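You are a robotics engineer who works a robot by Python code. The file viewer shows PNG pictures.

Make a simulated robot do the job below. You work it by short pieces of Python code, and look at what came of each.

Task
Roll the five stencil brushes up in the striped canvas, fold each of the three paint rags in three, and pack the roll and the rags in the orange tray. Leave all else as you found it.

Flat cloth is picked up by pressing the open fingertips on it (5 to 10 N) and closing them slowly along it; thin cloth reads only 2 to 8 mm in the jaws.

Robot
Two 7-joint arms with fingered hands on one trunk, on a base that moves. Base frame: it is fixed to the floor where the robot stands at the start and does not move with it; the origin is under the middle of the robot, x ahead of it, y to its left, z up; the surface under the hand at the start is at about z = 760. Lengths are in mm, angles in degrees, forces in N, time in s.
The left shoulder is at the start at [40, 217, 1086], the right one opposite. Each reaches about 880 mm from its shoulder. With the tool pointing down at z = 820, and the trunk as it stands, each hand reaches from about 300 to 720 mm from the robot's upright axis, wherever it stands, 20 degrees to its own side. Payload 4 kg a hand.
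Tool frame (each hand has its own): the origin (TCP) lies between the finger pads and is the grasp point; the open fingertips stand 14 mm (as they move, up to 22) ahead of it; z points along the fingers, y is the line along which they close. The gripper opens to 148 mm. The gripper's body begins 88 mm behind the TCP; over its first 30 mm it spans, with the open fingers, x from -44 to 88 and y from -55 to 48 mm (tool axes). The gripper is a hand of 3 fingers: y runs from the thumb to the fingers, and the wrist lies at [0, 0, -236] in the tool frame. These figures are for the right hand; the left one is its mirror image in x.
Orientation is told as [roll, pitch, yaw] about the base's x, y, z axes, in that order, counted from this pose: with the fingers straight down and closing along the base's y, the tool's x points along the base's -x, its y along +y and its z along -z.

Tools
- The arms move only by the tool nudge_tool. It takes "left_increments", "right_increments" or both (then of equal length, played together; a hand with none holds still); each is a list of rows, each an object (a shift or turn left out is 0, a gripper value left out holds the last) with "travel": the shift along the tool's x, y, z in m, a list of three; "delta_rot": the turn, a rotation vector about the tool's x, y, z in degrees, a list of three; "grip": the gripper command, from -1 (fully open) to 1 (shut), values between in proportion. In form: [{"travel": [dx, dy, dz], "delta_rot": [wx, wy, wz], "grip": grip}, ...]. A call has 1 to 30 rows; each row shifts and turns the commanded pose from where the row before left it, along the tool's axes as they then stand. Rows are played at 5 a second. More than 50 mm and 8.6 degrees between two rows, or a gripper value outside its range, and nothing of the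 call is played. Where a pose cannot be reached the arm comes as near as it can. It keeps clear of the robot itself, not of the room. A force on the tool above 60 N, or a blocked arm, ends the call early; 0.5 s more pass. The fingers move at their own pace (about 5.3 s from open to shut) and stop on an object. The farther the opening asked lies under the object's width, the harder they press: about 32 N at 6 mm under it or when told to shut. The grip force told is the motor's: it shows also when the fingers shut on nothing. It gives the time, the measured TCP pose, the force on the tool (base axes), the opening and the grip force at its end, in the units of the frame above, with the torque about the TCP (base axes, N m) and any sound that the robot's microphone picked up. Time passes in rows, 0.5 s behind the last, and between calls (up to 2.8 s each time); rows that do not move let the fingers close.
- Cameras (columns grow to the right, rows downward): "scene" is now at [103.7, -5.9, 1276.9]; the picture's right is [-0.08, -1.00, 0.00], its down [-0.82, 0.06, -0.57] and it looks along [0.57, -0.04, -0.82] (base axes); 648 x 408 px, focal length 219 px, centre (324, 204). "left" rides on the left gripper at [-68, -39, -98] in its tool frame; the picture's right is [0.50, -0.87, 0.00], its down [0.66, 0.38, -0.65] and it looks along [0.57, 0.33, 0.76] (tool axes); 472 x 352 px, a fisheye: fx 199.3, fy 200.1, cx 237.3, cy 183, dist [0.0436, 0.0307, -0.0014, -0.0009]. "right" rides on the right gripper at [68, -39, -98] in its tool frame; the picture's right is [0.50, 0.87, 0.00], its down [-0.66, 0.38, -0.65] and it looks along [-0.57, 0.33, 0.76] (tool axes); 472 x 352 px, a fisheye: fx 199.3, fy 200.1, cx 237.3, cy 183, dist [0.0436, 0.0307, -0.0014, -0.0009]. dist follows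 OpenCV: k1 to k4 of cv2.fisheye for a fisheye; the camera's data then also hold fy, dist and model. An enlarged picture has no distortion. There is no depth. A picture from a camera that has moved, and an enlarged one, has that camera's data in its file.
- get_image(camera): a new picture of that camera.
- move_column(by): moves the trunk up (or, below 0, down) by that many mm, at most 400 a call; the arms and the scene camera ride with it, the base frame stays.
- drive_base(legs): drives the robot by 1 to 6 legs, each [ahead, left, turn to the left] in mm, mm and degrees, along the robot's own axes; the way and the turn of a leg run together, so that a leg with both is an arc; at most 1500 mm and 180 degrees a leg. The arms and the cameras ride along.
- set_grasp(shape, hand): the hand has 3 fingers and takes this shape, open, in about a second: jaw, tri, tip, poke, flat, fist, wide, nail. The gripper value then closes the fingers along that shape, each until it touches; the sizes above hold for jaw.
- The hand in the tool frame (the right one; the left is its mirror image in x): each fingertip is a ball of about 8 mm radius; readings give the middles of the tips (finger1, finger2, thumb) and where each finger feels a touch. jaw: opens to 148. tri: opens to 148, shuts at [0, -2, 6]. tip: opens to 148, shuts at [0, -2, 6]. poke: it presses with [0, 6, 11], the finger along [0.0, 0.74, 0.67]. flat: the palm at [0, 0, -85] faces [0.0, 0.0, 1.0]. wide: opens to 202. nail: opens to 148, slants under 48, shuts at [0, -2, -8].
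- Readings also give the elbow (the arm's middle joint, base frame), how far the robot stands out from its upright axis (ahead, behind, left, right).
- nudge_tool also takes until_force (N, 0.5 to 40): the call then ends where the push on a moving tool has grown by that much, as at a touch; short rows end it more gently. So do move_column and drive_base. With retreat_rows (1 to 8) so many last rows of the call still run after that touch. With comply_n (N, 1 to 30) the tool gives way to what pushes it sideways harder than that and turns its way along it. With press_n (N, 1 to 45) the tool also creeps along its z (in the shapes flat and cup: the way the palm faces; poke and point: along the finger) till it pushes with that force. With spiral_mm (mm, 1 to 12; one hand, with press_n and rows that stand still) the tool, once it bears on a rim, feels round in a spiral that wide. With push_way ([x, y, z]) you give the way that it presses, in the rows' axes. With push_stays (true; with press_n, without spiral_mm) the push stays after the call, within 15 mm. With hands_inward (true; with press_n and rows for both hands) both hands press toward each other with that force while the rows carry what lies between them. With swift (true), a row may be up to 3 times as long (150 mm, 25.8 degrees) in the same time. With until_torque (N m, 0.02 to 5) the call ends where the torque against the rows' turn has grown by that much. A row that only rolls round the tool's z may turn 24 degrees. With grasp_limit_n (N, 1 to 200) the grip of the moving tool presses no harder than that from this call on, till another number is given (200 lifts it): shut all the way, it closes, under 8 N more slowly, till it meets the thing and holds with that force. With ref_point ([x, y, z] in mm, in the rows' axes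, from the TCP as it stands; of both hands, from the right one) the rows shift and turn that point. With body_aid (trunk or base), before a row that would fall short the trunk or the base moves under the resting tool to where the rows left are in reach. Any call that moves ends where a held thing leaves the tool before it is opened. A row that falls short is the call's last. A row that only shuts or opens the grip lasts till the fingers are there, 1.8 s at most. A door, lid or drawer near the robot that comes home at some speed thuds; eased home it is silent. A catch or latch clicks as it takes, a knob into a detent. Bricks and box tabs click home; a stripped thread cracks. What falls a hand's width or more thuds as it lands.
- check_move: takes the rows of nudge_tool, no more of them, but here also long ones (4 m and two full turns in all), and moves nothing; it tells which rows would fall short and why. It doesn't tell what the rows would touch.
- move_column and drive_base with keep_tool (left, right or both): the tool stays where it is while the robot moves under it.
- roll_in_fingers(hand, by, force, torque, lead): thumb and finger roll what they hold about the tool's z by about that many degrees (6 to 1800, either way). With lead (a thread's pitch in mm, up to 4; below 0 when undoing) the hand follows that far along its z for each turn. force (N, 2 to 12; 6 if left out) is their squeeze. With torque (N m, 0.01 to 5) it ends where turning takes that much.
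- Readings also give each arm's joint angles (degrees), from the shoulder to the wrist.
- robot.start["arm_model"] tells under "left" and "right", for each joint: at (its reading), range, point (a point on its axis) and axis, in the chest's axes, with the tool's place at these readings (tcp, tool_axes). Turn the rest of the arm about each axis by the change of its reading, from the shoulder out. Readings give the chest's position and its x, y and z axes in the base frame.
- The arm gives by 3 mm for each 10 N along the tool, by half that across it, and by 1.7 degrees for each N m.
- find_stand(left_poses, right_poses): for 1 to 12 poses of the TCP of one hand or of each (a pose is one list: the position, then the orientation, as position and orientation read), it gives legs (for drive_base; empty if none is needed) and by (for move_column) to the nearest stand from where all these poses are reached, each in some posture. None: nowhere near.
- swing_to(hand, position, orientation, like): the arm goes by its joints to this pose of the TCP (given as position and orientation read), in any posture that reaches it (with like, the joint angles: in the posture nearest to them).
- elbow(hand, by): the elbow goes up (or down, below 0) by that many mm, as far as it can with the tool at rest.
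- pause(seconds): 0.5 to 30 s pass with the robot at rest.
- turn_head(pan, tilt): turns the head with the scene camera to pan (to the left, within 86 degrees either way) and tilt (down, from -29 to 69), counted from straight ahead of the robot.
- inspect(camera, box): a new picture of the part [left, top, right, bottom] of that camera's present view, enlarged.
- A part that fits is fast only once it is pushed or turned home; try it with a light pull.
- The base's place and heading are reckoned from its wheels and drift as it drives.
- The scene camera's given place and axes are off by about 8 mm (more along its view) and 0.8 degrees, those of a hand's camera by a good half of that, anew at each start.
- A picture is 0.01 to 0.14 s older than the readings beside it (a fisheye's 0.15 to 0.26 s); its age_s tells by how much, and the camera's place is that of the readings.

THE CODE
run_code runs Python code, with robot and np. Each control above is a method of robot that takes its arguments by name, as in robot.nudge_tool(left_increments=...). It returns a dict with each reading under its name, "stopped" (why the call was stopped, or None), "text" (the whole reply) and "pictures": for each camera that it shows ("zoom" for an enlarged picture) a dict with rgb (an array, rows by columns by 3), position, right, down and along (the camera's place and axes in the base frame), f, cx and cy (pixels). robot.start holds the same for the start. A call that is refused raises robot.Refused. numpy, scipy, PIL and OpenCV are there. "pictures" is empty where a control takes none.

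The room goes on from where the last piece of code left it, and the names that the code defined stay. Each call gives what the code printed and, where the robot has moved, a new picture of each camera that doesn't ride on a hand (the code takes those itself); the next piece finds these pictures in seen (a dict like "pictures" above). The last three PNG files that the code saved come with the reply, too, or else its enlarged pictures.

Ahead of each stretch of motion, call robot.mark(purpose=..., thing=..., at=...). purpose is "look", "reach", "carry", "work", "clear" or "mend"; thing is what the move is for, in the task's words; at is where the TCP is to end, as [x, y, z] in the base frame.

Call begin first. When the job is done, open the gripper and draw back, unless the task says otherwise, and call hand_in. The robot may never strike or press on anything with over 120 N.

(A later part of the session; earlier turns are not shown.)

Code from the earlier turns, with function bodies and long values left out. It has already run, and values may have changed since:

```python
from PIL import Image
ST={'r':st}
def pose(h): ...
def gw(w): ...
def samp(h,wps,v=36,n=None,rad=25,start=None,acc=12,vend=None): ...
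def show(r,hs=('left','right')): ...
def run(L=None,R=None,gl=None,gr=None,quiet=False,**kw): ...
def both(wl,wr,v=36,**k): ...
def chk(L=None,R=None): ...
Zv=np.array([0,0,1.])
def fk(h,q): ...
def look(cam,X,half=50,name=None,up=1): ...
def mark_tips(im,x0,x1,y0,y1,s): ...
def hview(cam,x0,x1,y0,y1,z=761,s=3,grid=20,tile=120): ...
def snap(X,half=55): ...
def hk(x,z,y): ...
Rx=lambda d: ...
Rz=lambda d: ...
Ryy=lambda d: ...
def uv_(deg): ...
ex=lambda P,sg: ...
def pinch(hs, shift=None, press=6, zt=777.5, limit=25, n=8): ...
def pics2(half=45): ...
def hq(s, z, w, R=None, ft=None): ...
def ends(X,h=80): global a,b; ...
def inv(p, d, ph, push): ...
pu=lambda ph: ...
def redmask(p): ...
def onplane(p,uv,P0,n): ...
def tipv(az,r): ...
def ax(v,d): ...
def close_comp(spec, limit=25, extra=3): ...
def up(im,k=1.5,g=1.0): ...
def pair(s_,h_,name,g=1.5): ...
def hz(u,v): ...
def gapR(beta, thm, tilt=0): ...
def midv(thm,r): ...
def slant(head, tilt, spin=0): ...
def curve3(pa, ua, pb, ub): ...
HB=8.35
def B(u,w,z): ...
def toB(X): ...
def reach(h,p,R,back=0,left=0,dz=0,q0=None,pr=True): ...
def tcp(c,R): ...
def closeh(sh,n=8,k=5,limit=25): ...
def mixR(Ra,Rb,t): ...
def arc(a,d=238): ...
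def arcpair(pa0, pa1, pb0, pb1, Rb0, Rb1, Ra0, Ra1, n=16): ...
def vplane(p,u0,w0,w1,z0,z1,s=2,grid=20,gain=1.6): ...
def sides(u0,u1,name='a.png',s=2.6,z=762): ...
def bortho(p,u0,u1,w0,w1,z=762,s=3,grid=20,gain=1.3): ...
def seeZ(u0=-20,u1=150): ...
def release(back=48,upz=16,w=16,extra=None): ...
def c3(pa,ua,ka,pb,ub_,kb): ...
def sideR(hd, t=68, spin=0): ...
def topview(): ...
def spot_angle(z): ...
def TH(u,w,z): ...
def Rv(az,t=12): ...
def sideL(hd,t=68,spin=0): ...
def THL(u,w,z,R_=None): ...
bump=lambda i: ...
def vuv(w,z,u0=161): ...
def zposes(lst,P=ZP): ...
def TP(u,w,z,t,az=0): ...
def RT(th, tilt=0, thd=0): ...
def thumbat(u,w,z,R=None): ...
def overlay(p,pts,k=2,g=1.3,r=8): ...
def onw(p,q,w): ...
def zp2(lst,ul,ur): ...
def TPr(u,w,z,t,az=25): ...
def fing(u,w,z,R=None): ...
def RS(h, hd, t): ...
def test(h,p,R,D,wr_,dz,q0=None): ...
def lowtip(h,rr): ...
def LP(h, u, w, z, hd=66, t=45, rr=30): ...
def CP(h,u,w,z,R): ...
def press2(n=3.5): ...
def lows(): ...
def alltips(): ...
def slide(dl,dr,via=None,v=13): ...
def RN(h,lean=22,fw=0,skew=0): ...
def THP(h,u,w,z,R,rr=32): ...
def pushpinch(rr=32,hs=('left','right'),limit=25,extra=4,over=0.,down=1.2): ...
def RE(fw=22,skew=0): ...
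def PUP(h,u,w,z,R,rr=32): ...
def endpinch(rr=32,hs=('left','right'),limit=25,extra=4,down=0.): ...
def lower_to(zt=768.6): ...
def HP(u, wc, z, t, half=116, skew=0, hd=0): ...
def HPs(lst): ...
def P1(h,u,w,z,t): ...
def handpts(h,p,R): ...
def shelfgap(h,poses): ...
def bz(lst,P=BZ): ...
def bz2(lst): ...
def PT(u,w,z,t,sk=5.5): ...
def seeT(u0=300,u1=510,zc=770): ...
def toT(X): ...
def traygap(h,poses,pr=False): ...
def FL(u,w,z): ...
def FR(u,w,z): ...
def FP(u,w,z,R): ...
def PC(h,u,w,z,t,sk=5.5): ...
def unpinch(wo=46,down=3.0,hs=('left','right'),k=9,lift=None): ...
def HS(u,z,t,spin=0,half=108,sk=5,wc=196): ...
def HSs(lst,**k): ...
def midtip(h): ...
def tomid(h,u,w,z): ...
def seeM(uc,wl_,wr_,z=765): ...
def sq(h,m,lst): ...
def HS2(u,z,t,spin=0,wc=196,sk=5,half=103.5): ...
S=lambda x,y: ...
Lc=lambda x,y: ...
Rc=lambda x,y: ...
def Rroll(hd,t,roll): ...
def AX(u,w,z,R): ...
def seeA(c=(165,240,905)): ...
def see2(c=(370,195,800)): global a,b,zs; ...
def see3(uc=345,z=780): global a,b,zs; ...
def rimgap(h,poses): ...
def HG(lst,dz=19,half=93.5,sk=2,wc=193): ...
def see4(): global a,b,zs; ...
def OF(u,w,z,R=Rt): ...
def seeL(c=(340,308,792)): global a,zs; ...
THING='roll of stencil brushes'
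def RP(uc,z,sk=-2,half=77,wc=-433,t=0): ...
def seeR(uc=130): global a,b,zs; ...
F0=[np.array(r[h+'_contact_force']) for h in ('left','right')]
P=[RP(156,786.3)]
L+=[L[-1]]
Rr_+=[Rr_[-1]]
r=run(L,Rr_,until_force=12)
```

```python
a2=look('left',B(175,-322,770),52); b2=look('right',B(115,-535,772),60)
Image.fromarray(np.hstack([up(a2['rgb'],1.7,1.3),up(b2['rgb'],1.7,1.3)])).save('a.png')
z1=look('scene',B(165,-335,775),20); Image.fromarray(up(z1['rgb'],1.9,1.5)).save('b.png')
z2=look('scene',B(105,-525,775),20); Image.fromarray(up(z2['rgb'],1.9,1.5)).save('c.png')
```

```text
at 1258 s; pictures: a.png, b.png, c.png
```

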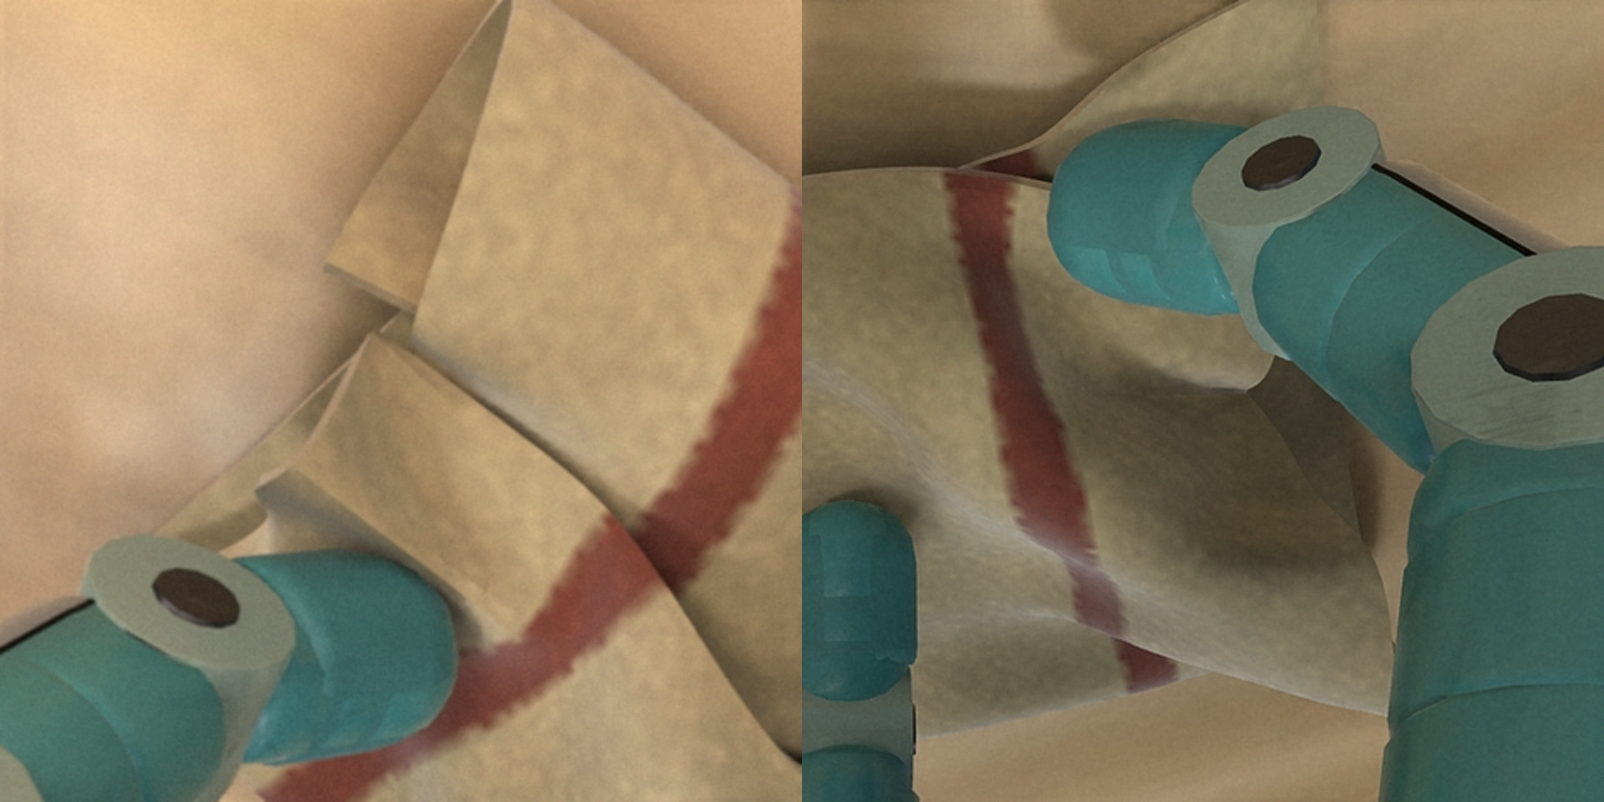

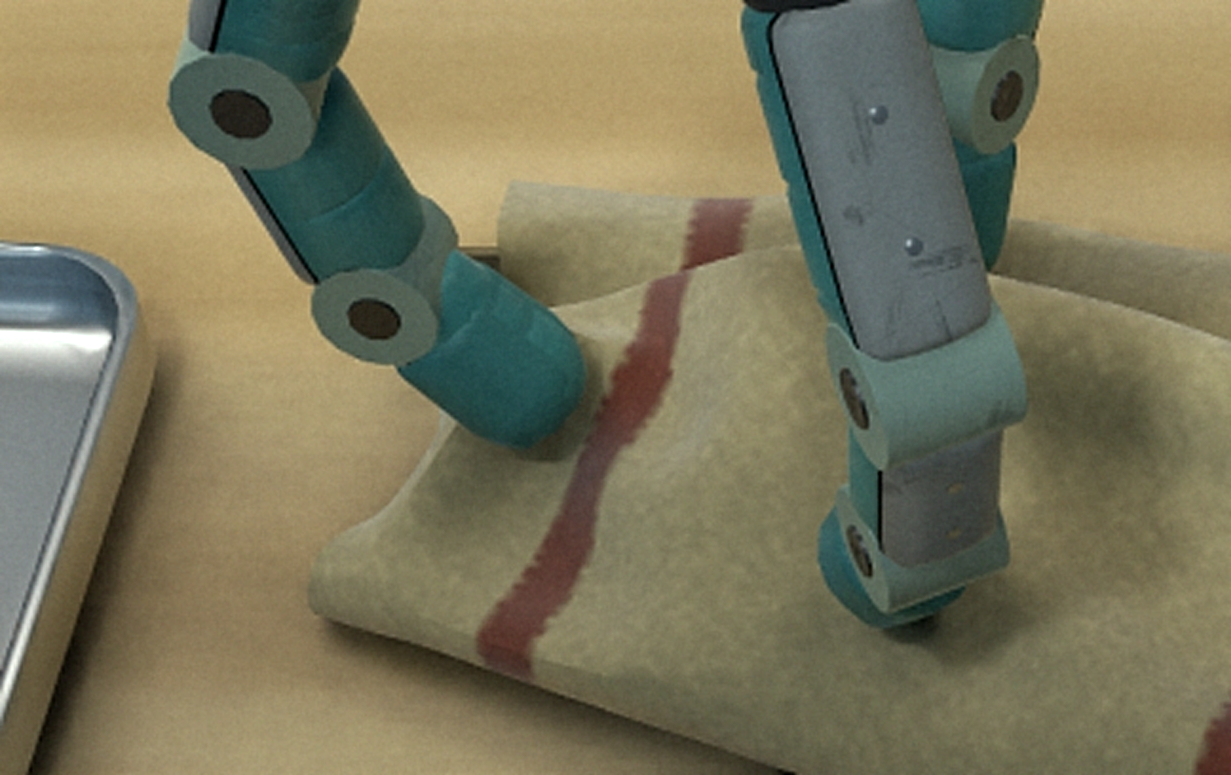

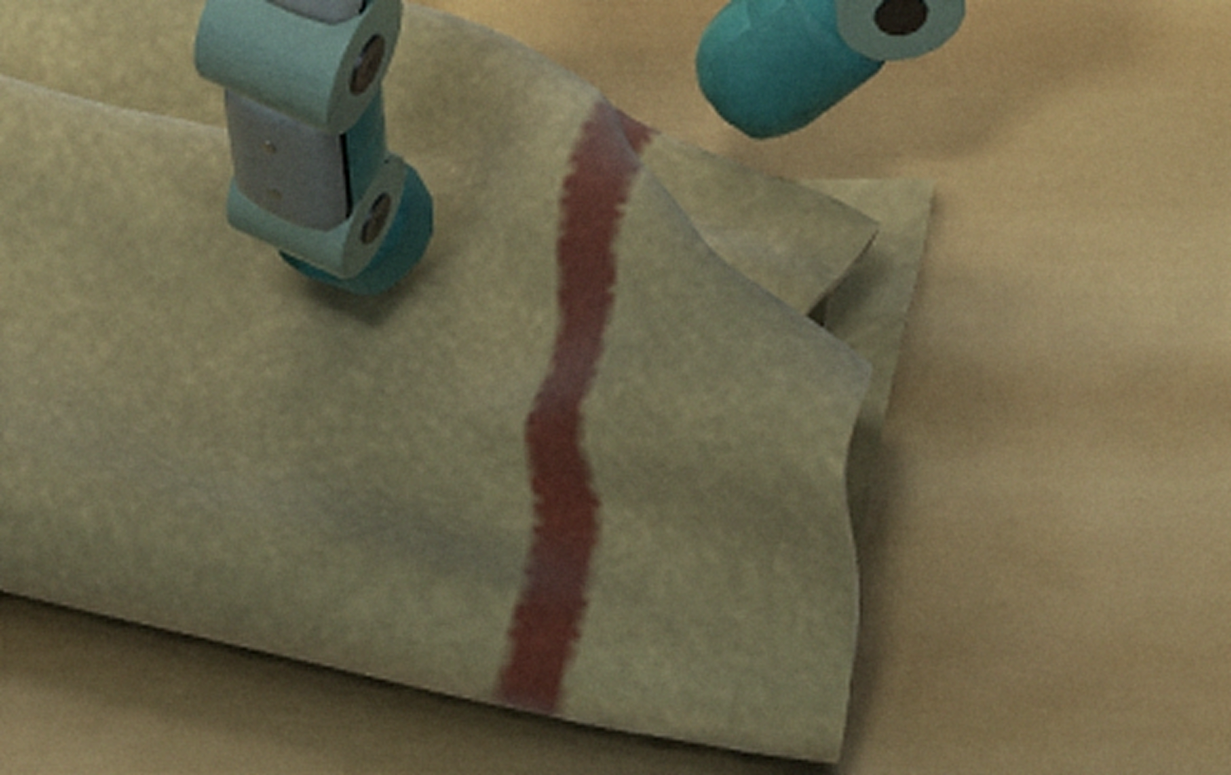

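```python
def PAIR(h,T,r_,sk,lean):
    # pose with the near finger of the in-line pair at bench point T; thumb ahead of it along heading sk; third finger outward
    sg=1 if h=='left' else -1
    d=uv_(HB+sk)[0]; R=ax(d,sg*lean)@RT(-30*sg+sk,0,0)
    tip=np.array([sg*r_*np.cos(np.radians(30)),r_*0.5,6.])
    return B(*T)-R@tip,R
def tipsat(p,R,r_): return [toB(p+R@np.array([r_*np.cos(np.radians(az)),r_*np.sin(np.radians(az)),6])).round().tolist() for az in (30,150,-90)]
TL=(116,-378); TR=(76,-502); rl,rr=60,66; sk=-11
print(tipsat(*PAIR('left',(*TL,772),rl,sk,8),rl)); print(tipsat(*PAIR('right',(*TR,772),rr,sk,3),rr))
pl,Rl0=pose('left'); pr,Rr0=pose('right')
wl=[(pl+22*Zv,Rl0),PAIR('left',(*TL,812),rl,sk,8)]; wr=[(pr+22*Zv,Rr0),PAIR('right',(*TR,812),rr,sk,3)]
L,Rr_=both(wl,wr,v=7,acc=3.5,rad=8,n=None) if False else (samp('left',wl,v=8,acc=4,rad=8,n=14),samp('right',wr,v=8,acc=4,rad=8,n=14))
print(min(np.linalg.norm((p-236*R[:,2])-(q-236*Q[:,2])) for (p,R),(q,Q) in zip(L,Rr_))); t=chk(L,Rr_)
if 'every row' in t:
    robot.mark(purpose='mend',thing=THING,at=[float(x) for x in PAIR('left',(*TL,772),rl,sk,8)[0]])
    r=run(L,Rr_,gl=[None]*3+[gw(2*rl-16)]*11,gr=[None]*3+[gw(2*rr-16)]*11); alltips(); seeR(140)
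```

```text
[[116.0, -378.0, 772.0], [184.0, -300.0, 785.0], [218.0, -398.0, 772.0]]
[[113.0, -610.0, 777.0], [76.0, -502.0, 772.0], [188.0, -524.0, 772.0]]
146.04376056984663
every row is in reach
left fingertips at the last pose, as now bent (base frame): [[521.0, -58.0, 822.0], [490.0, -107.0, 814.0], [548.0, -110.0, 815.0]]
right fingertips at the last pose, as now bent (base frame): [[499.0, -316.0, 815.0], [472.0, -265.0, 813.0], [531.0, -267.0, 813.0]]
left [519.8, -92.5, 823.0] [4.0, -7.0, 57.0] F [0.2, -2.1, -1.3] w 102.2 gf 0.1 tips [[-51.4, 29.3, 5.9], [50.6, 30.3, 6.2], [0.0, -60.1, 5.7]]
right [500.8, -282.0, 819.8] [1.5, 2.2, 117.2] F [-0.2, -0.7, -0.5] w 114.0 gf 0.0 tips [[57.6, 33.0, 5.6], [-57.7, 33.1, 5.7], [-0.2, -66.2, 6.1]]
 t 1260.8 stopped None {"left joints allow a turn about the tool's z of": [160.0, -180.0], "right joints allow a turn about the tool's z of": [150.0, -190.0]}
left [[184.0, -302.0, 825.0], [116.0, -377.0, 813.0], [218.0, -399.0, 813.0]]
right [[113.0, -610.0, 817.0], [76.0, -501.0, 813.0], [188.0, -524.0, 812.0]]
at 1261 s; pictures: scene, c.png, a.png, b.png
```

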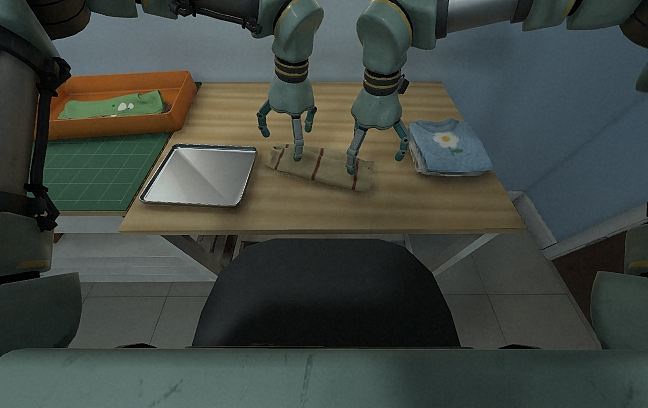

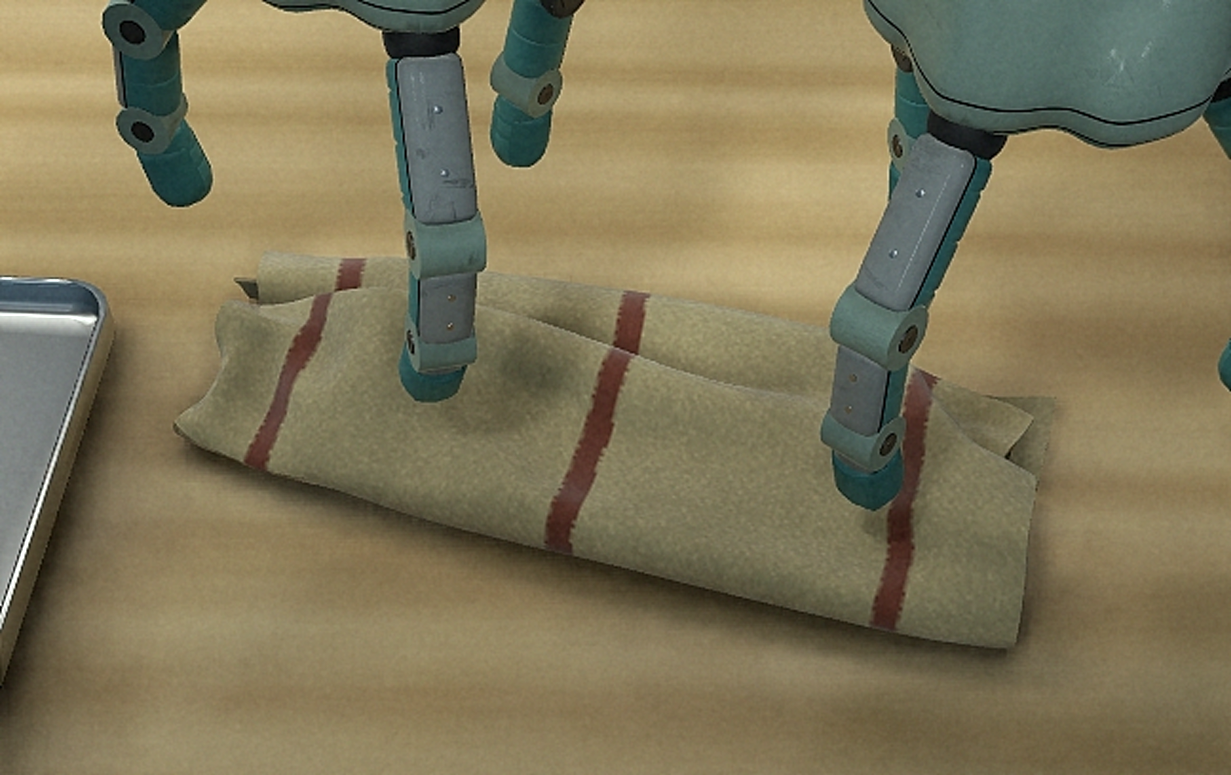

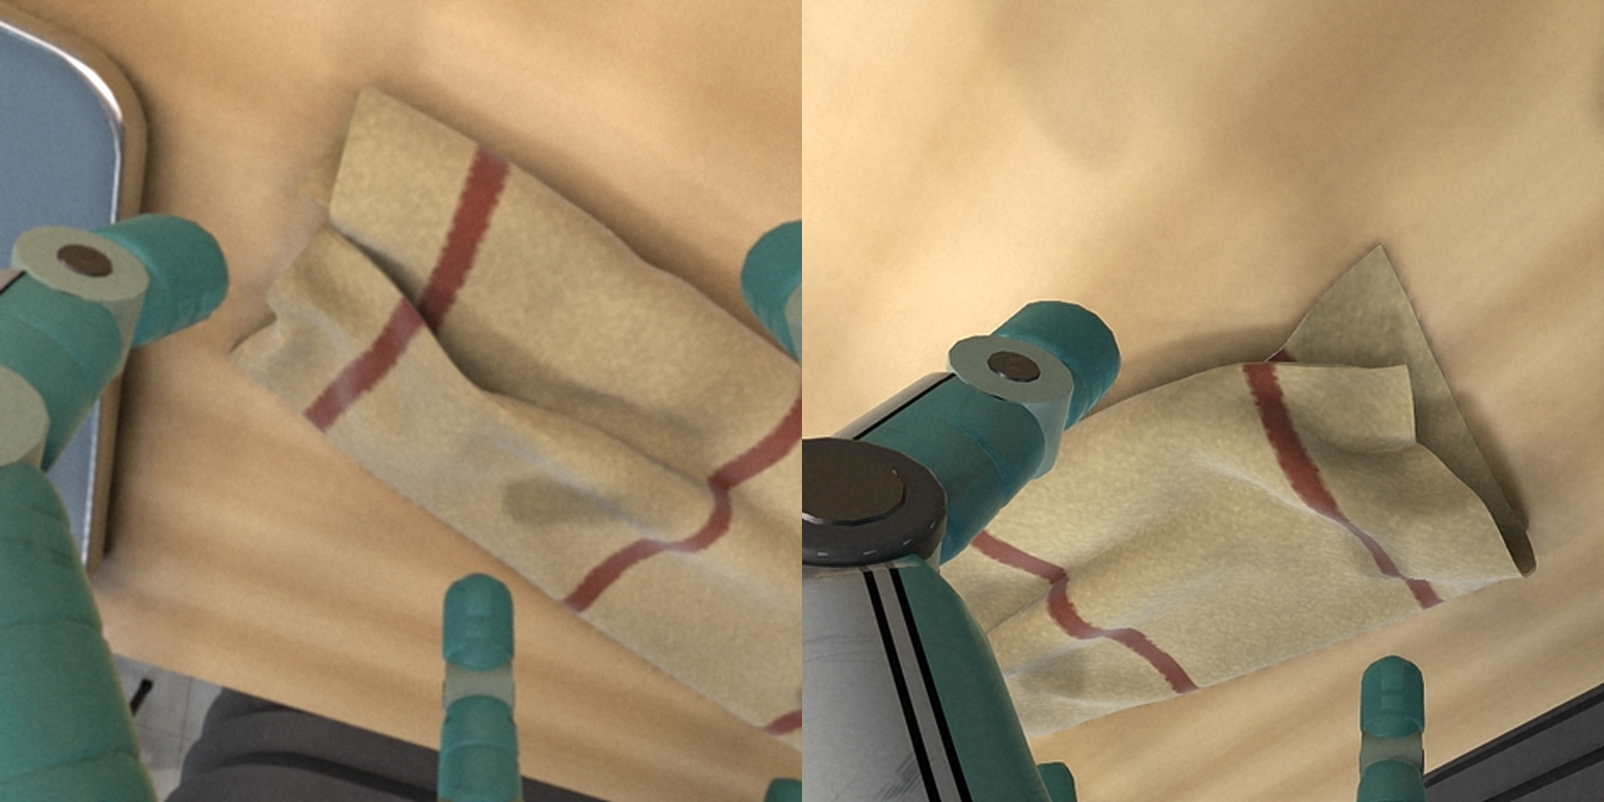

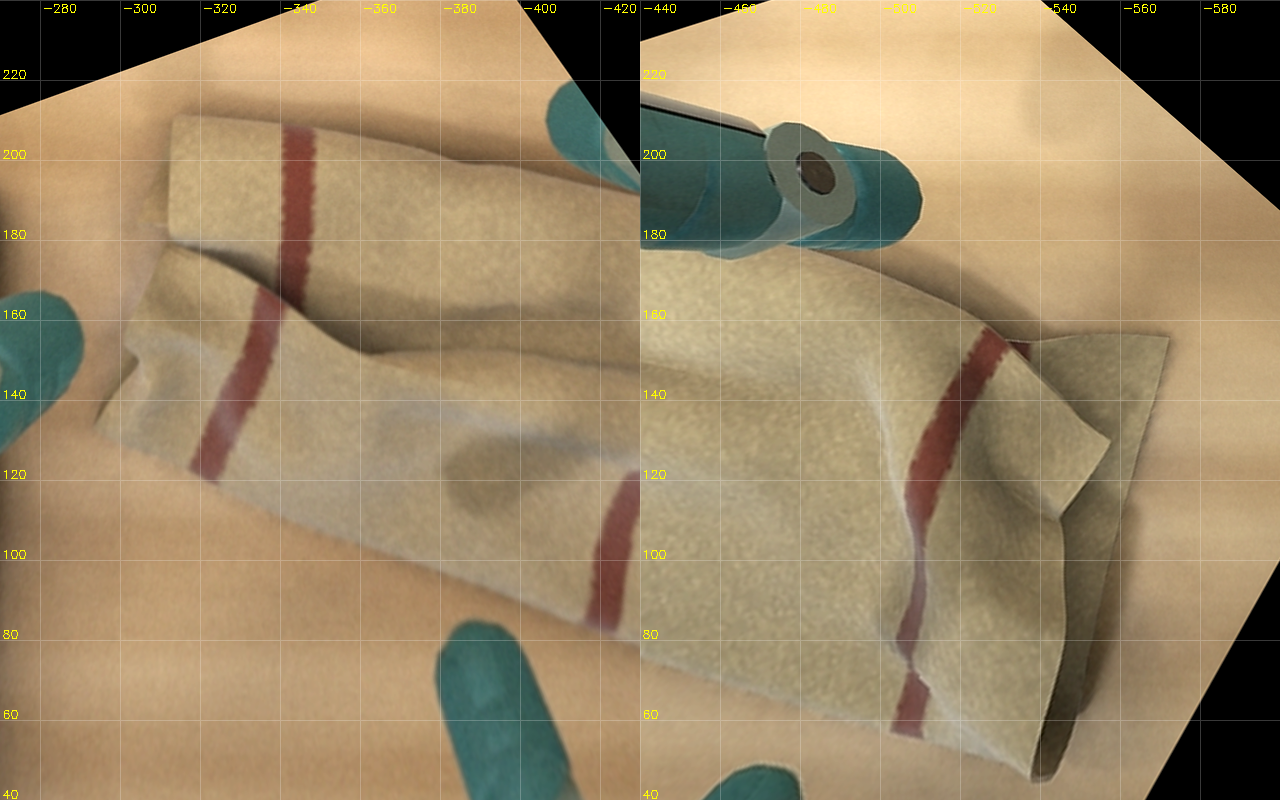

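```python
import inspect as _i
seeR(130)
```

```text
at 1261 s; pictures: c.png, a.png, b.png
```

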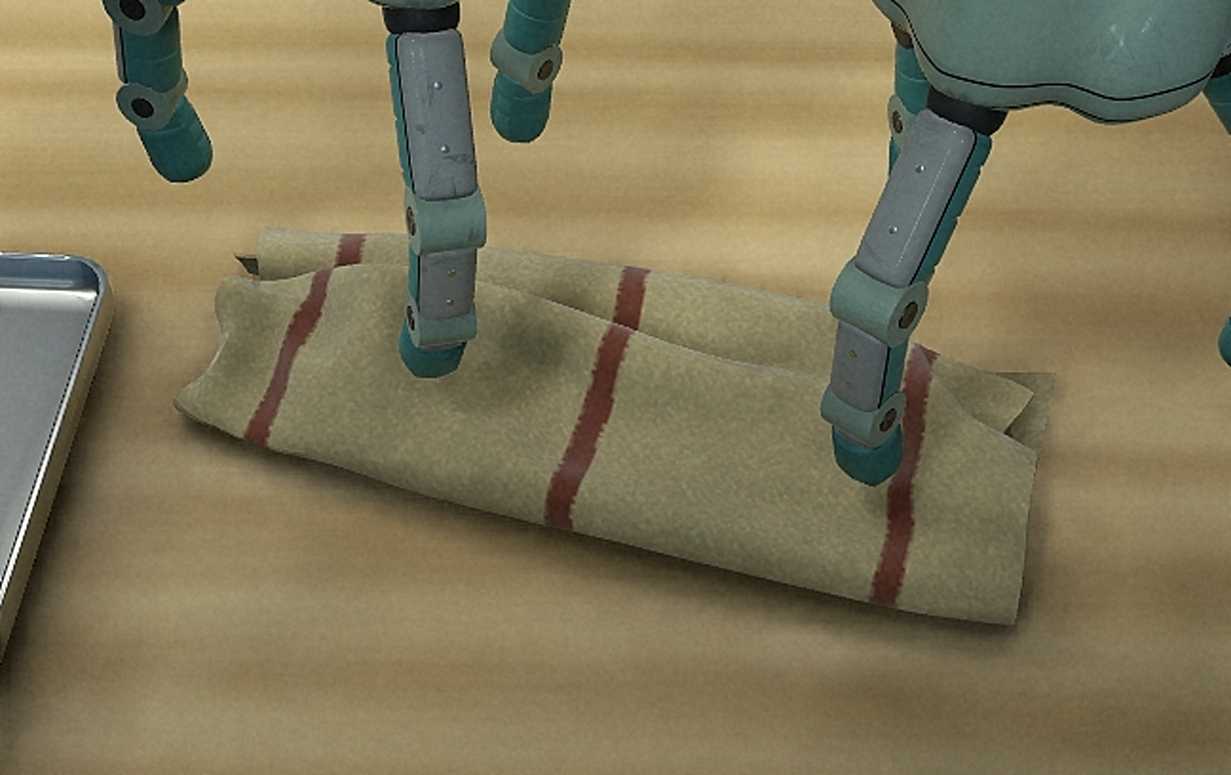

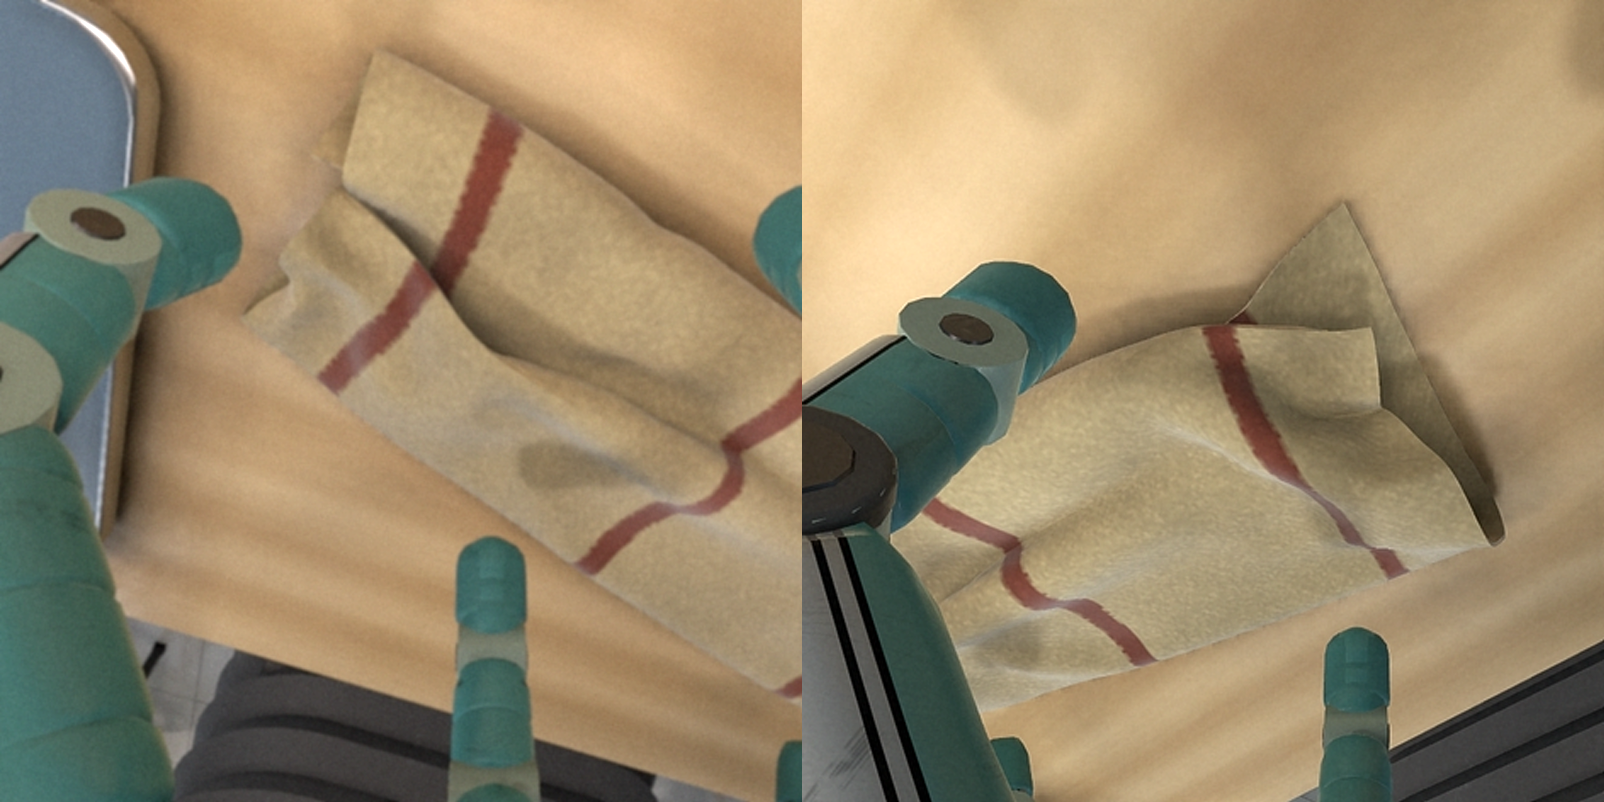

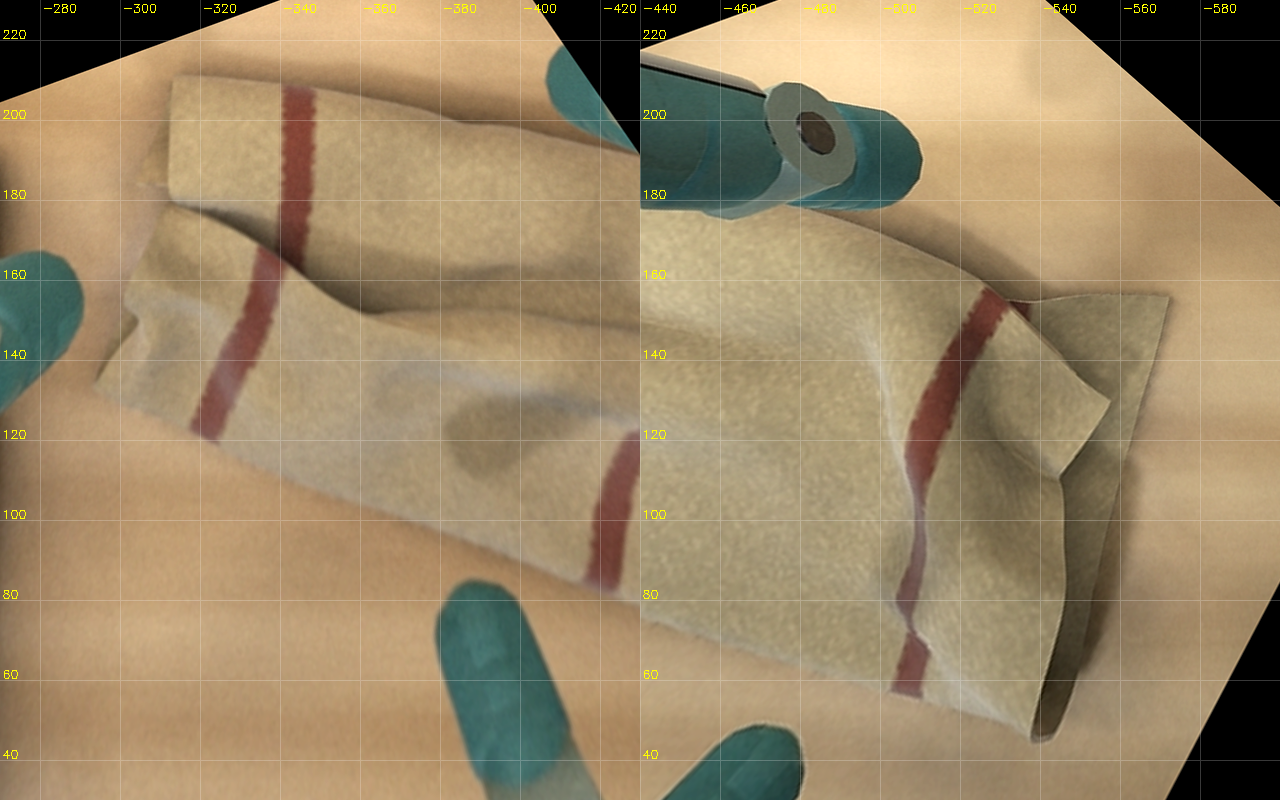

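```python
PL=PAIR('left',(116,-378,771.5),60,-11,8); PR=PAIR('right',(76,-502,771.5),66,-11,3)
print(tipsat(*PL,60),tipsat(*PR,66))
for r_ in (50,40): print(r_,tipsat(*PAIR('left',(116,-378,771.5),r_,-11,8),r_),tipsat(*PAIR('right',(76,-502,771.5),r_+6,-11,3),r_+6))
robot.mark(purpose='mend',thing=THING,at=[float(x) for x in PL[0]])
L,R=both([PL],[PR],v=6,acc=3)
r=run(L,R,until_force=5); alltips()
seeR(130)
```

```text
[[116.0, -378.0, 772.0], [184.0, -300.0, 784.0], [218.0, -398.0, 772.0]] [[113.0, -610.0, 777.0], [76.0, -502.0, 772.0], [188.0, -524.0, 772.0]]
50 [[116.0, -378.0, 772.0], [173.0, -313.0, 782.0], [201.0, -395.0, 772.0]] [[108.0, -594.0, 776.0], [76.0, -502.0, 772.0], [171.0, -521.0, 772.0]]
40 [[116.0, -378.0, 772.0], [161.0, -326.0, 780.0], [184.0, -391.0, 772.0]] [[102.0, -577.0, 775.0], [76.0, -502.0, 772.0], [154.0, -517.0, 772.0]]
left [519.9, -92.2, 791.7] [4.1, -7.1, 56.9] F [0.7, -2.3, -1.5] w 104.4 gf 0.1 tips [[-51.4, 29.3, 5.9], [52.6, 29.7, 5.8], [0.0, -60.1, 5.7]]
right [499.5, -282.7, 789.0] [1.7, 2.7, 117.3] F [-0.4, -0.4, -1.4] w 114.0 gf 0.0 tips [[57.6, 33.0, 5.6], [-57.7, 33.1, 5.7], [-0.2, -66.2, 6.1]]
 t 1263.2 stopped stopped in row 8 (left hand): the force on the tool changed by as much as was asked; the commanded pose now lies on the row's line, as far along as the tool got {"left joints allow a turn about the tool's z of": [170.0, -200.0], "right joints allow a turn about the tool's z of": [150.0, -190.0], 'stopped in row 8 (left hand)': "the force on the tool changed by as much as was asked; the commanded pose now lies on the row's line, as far along as the tool got"}
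left [[184.0, -302.0, 794.0], [116.0, -379.0, 782.0], [218.0, -399.0, 782.0]]
right [[112.0, -611.0, 787.0], [74.0, -502.0, 782.0], [187.0, -524.0, 781.0]]
at 1263 s; pictures: scene, c.png, a.png, b.png
```

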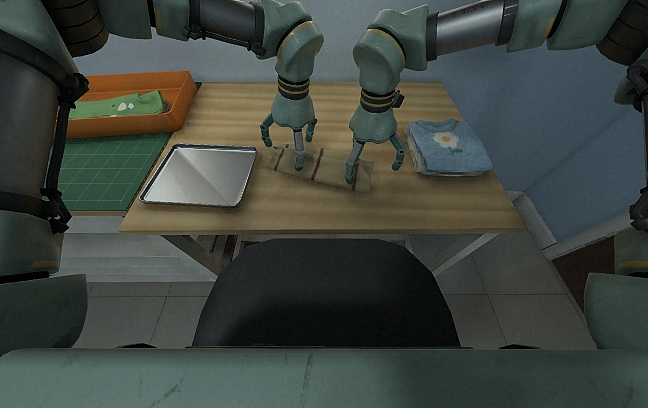

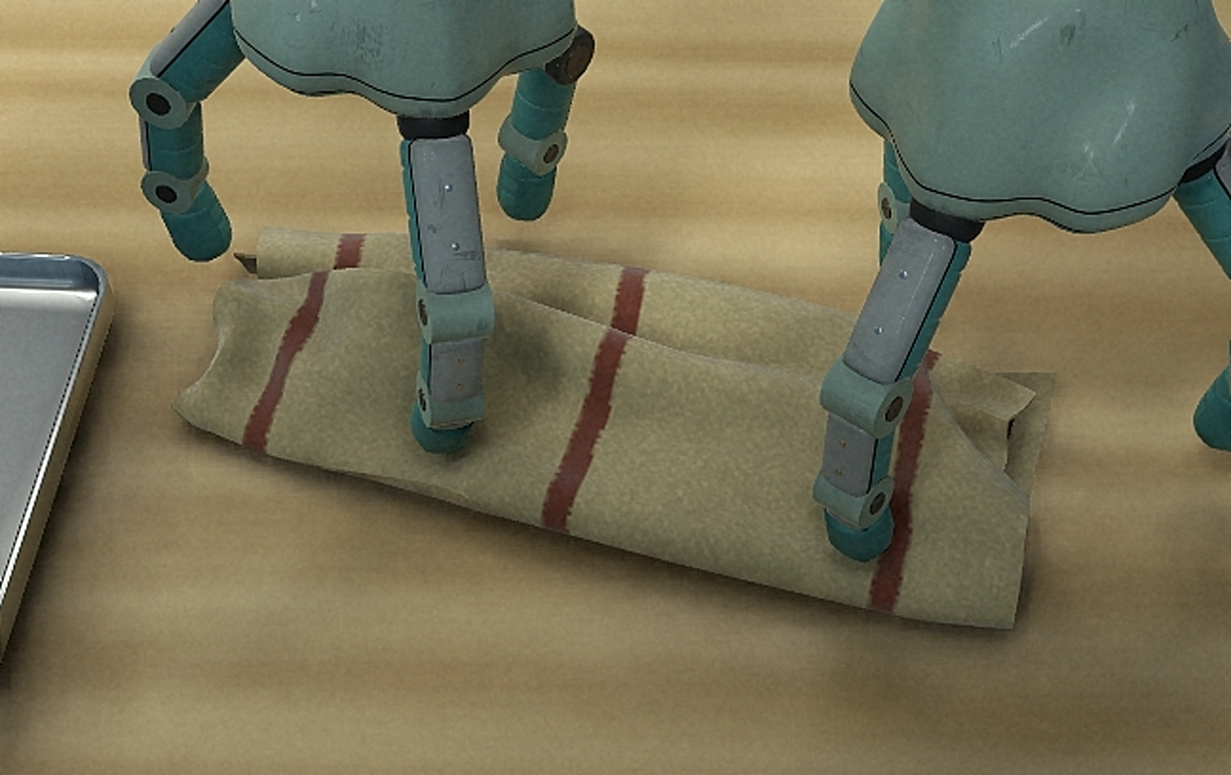

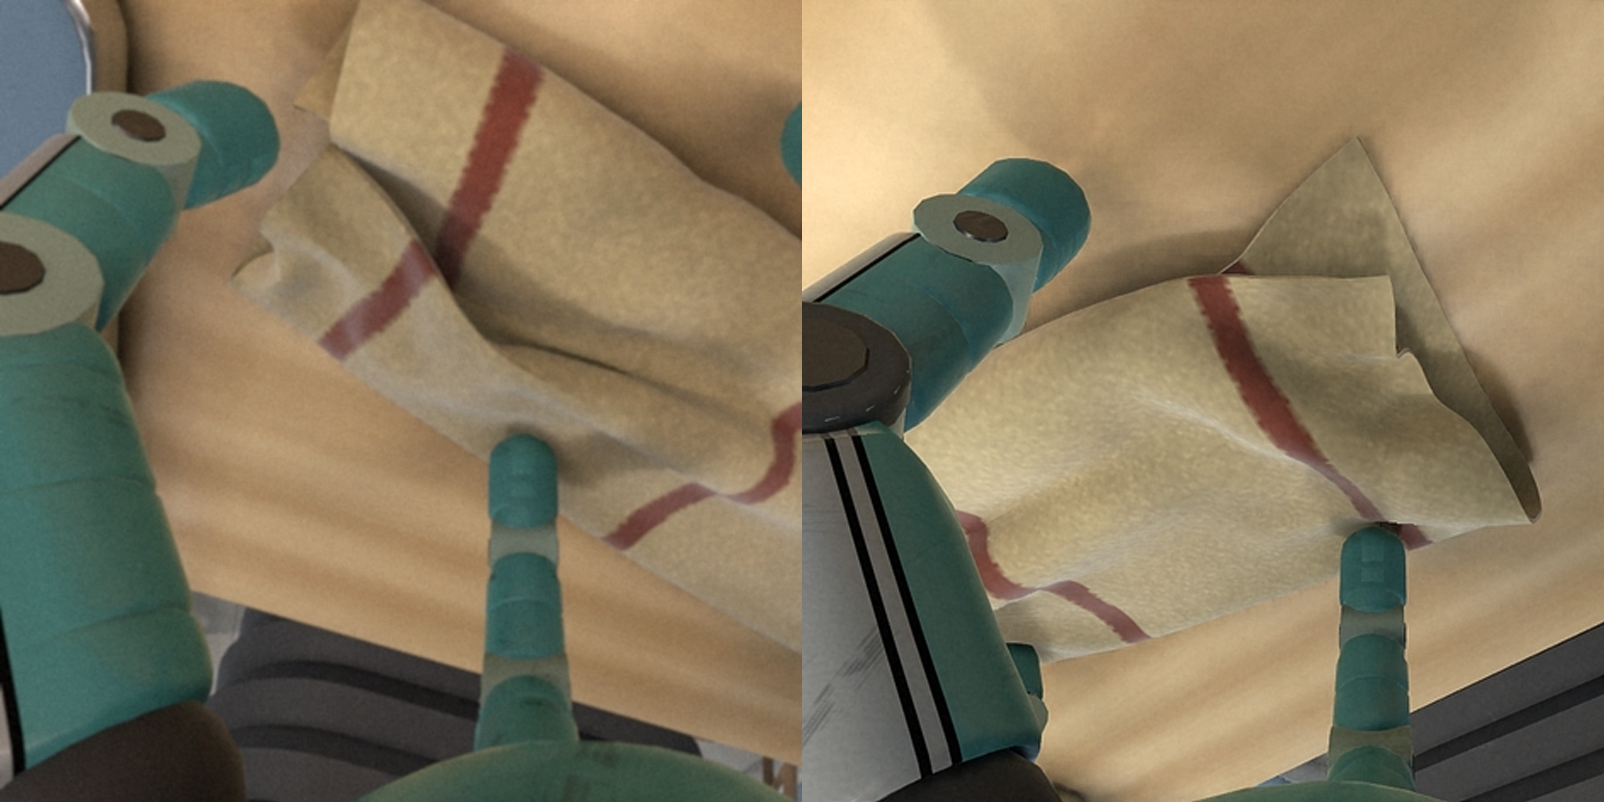

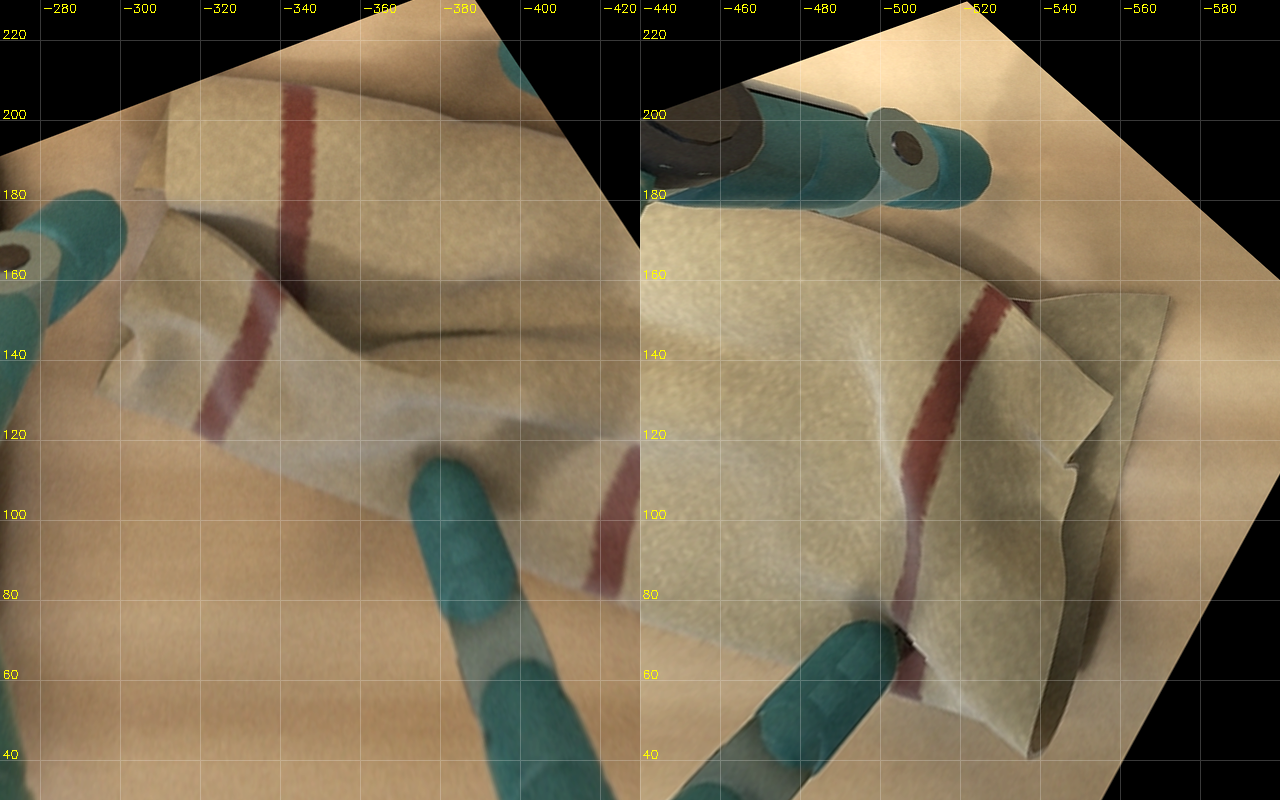

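```python
PL=PAIR('left',(114,-378,771.5),60,-11,8); PR=PAIR('right',(76,-502,771.5),66,-11,3)
L,R=both([PL],[PR],v=2.2,acc=2)
r=run(L,R,until_force=6); alltips()
print(r['text'][-600:])
seeR(130)
```

```text
left [518.2, -91.4, 781.7] [3.7, -6.6, 57.5] F [0.6, -1.6, 0.5] w 104.8 gf 0.1 tips [[-51.4, 29.3, 5.9], [52.6, 29.7, 5.8], [0.0, -60.1, 5.7]]
right [501.1, -281.2, 778.8] [1.3, 2.9, 117.3] F [-0.1, -0.3, -0.9] w 114.0 gf 0.1 tips [[57.6, 33.0, 5.6], [-57.7, 33.1, 5.7], [-0.2, -66.2, 6.1]]
 t 1264.9 stopped None {"left joints allow a turn about the tool's z of": [170.0, -170.0], "right joints allow a turn about the tool's z of": [150.0, -190.0]}
left [[182.0, -301.0, 784.0], [114.0, -379.0, 772.0], [217.0, -397.0, 772.0]]
right [[114.0, -610.0, 777.0], [76.0, -501.0, 771.0], [189.0, -523.0, 771.0]]
e: jaw
right_fingertips: [[57.6, 33.0, 5.6], [-57.7, 33.1, 5.7], [-0.2, -66.2, 6.1]]
right_joint angles: [113.5, 21.2, -118.5, 100.9, -96.0, 84.1, 27.7]
right_elbow: [417.0, -520.0, 1113.0]
left joints allow a turn about the tool's z of: [170.0, -170.0]
right joints allow a turn about the tool's z of: [150.0, -190.0]
trunk travel left (down, up): [-156.0, 350.0]
robot x, y, heading: [7.1, -251.7, 8.1]
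stands out: [630.0, 280.0, 350.0, 400.0]
chest position: [11.9, -252.7, 985.1]
chest axes: [[0.9891, 0.1469, -0.005], [-0.1469, 0.9892, 0.0001], [0.005, 0.0006, 1.0]]
head pan, tilt: [-0.1, 56.0]
at 1265 s; pictures: scene, c.png, a.png, b.png
```

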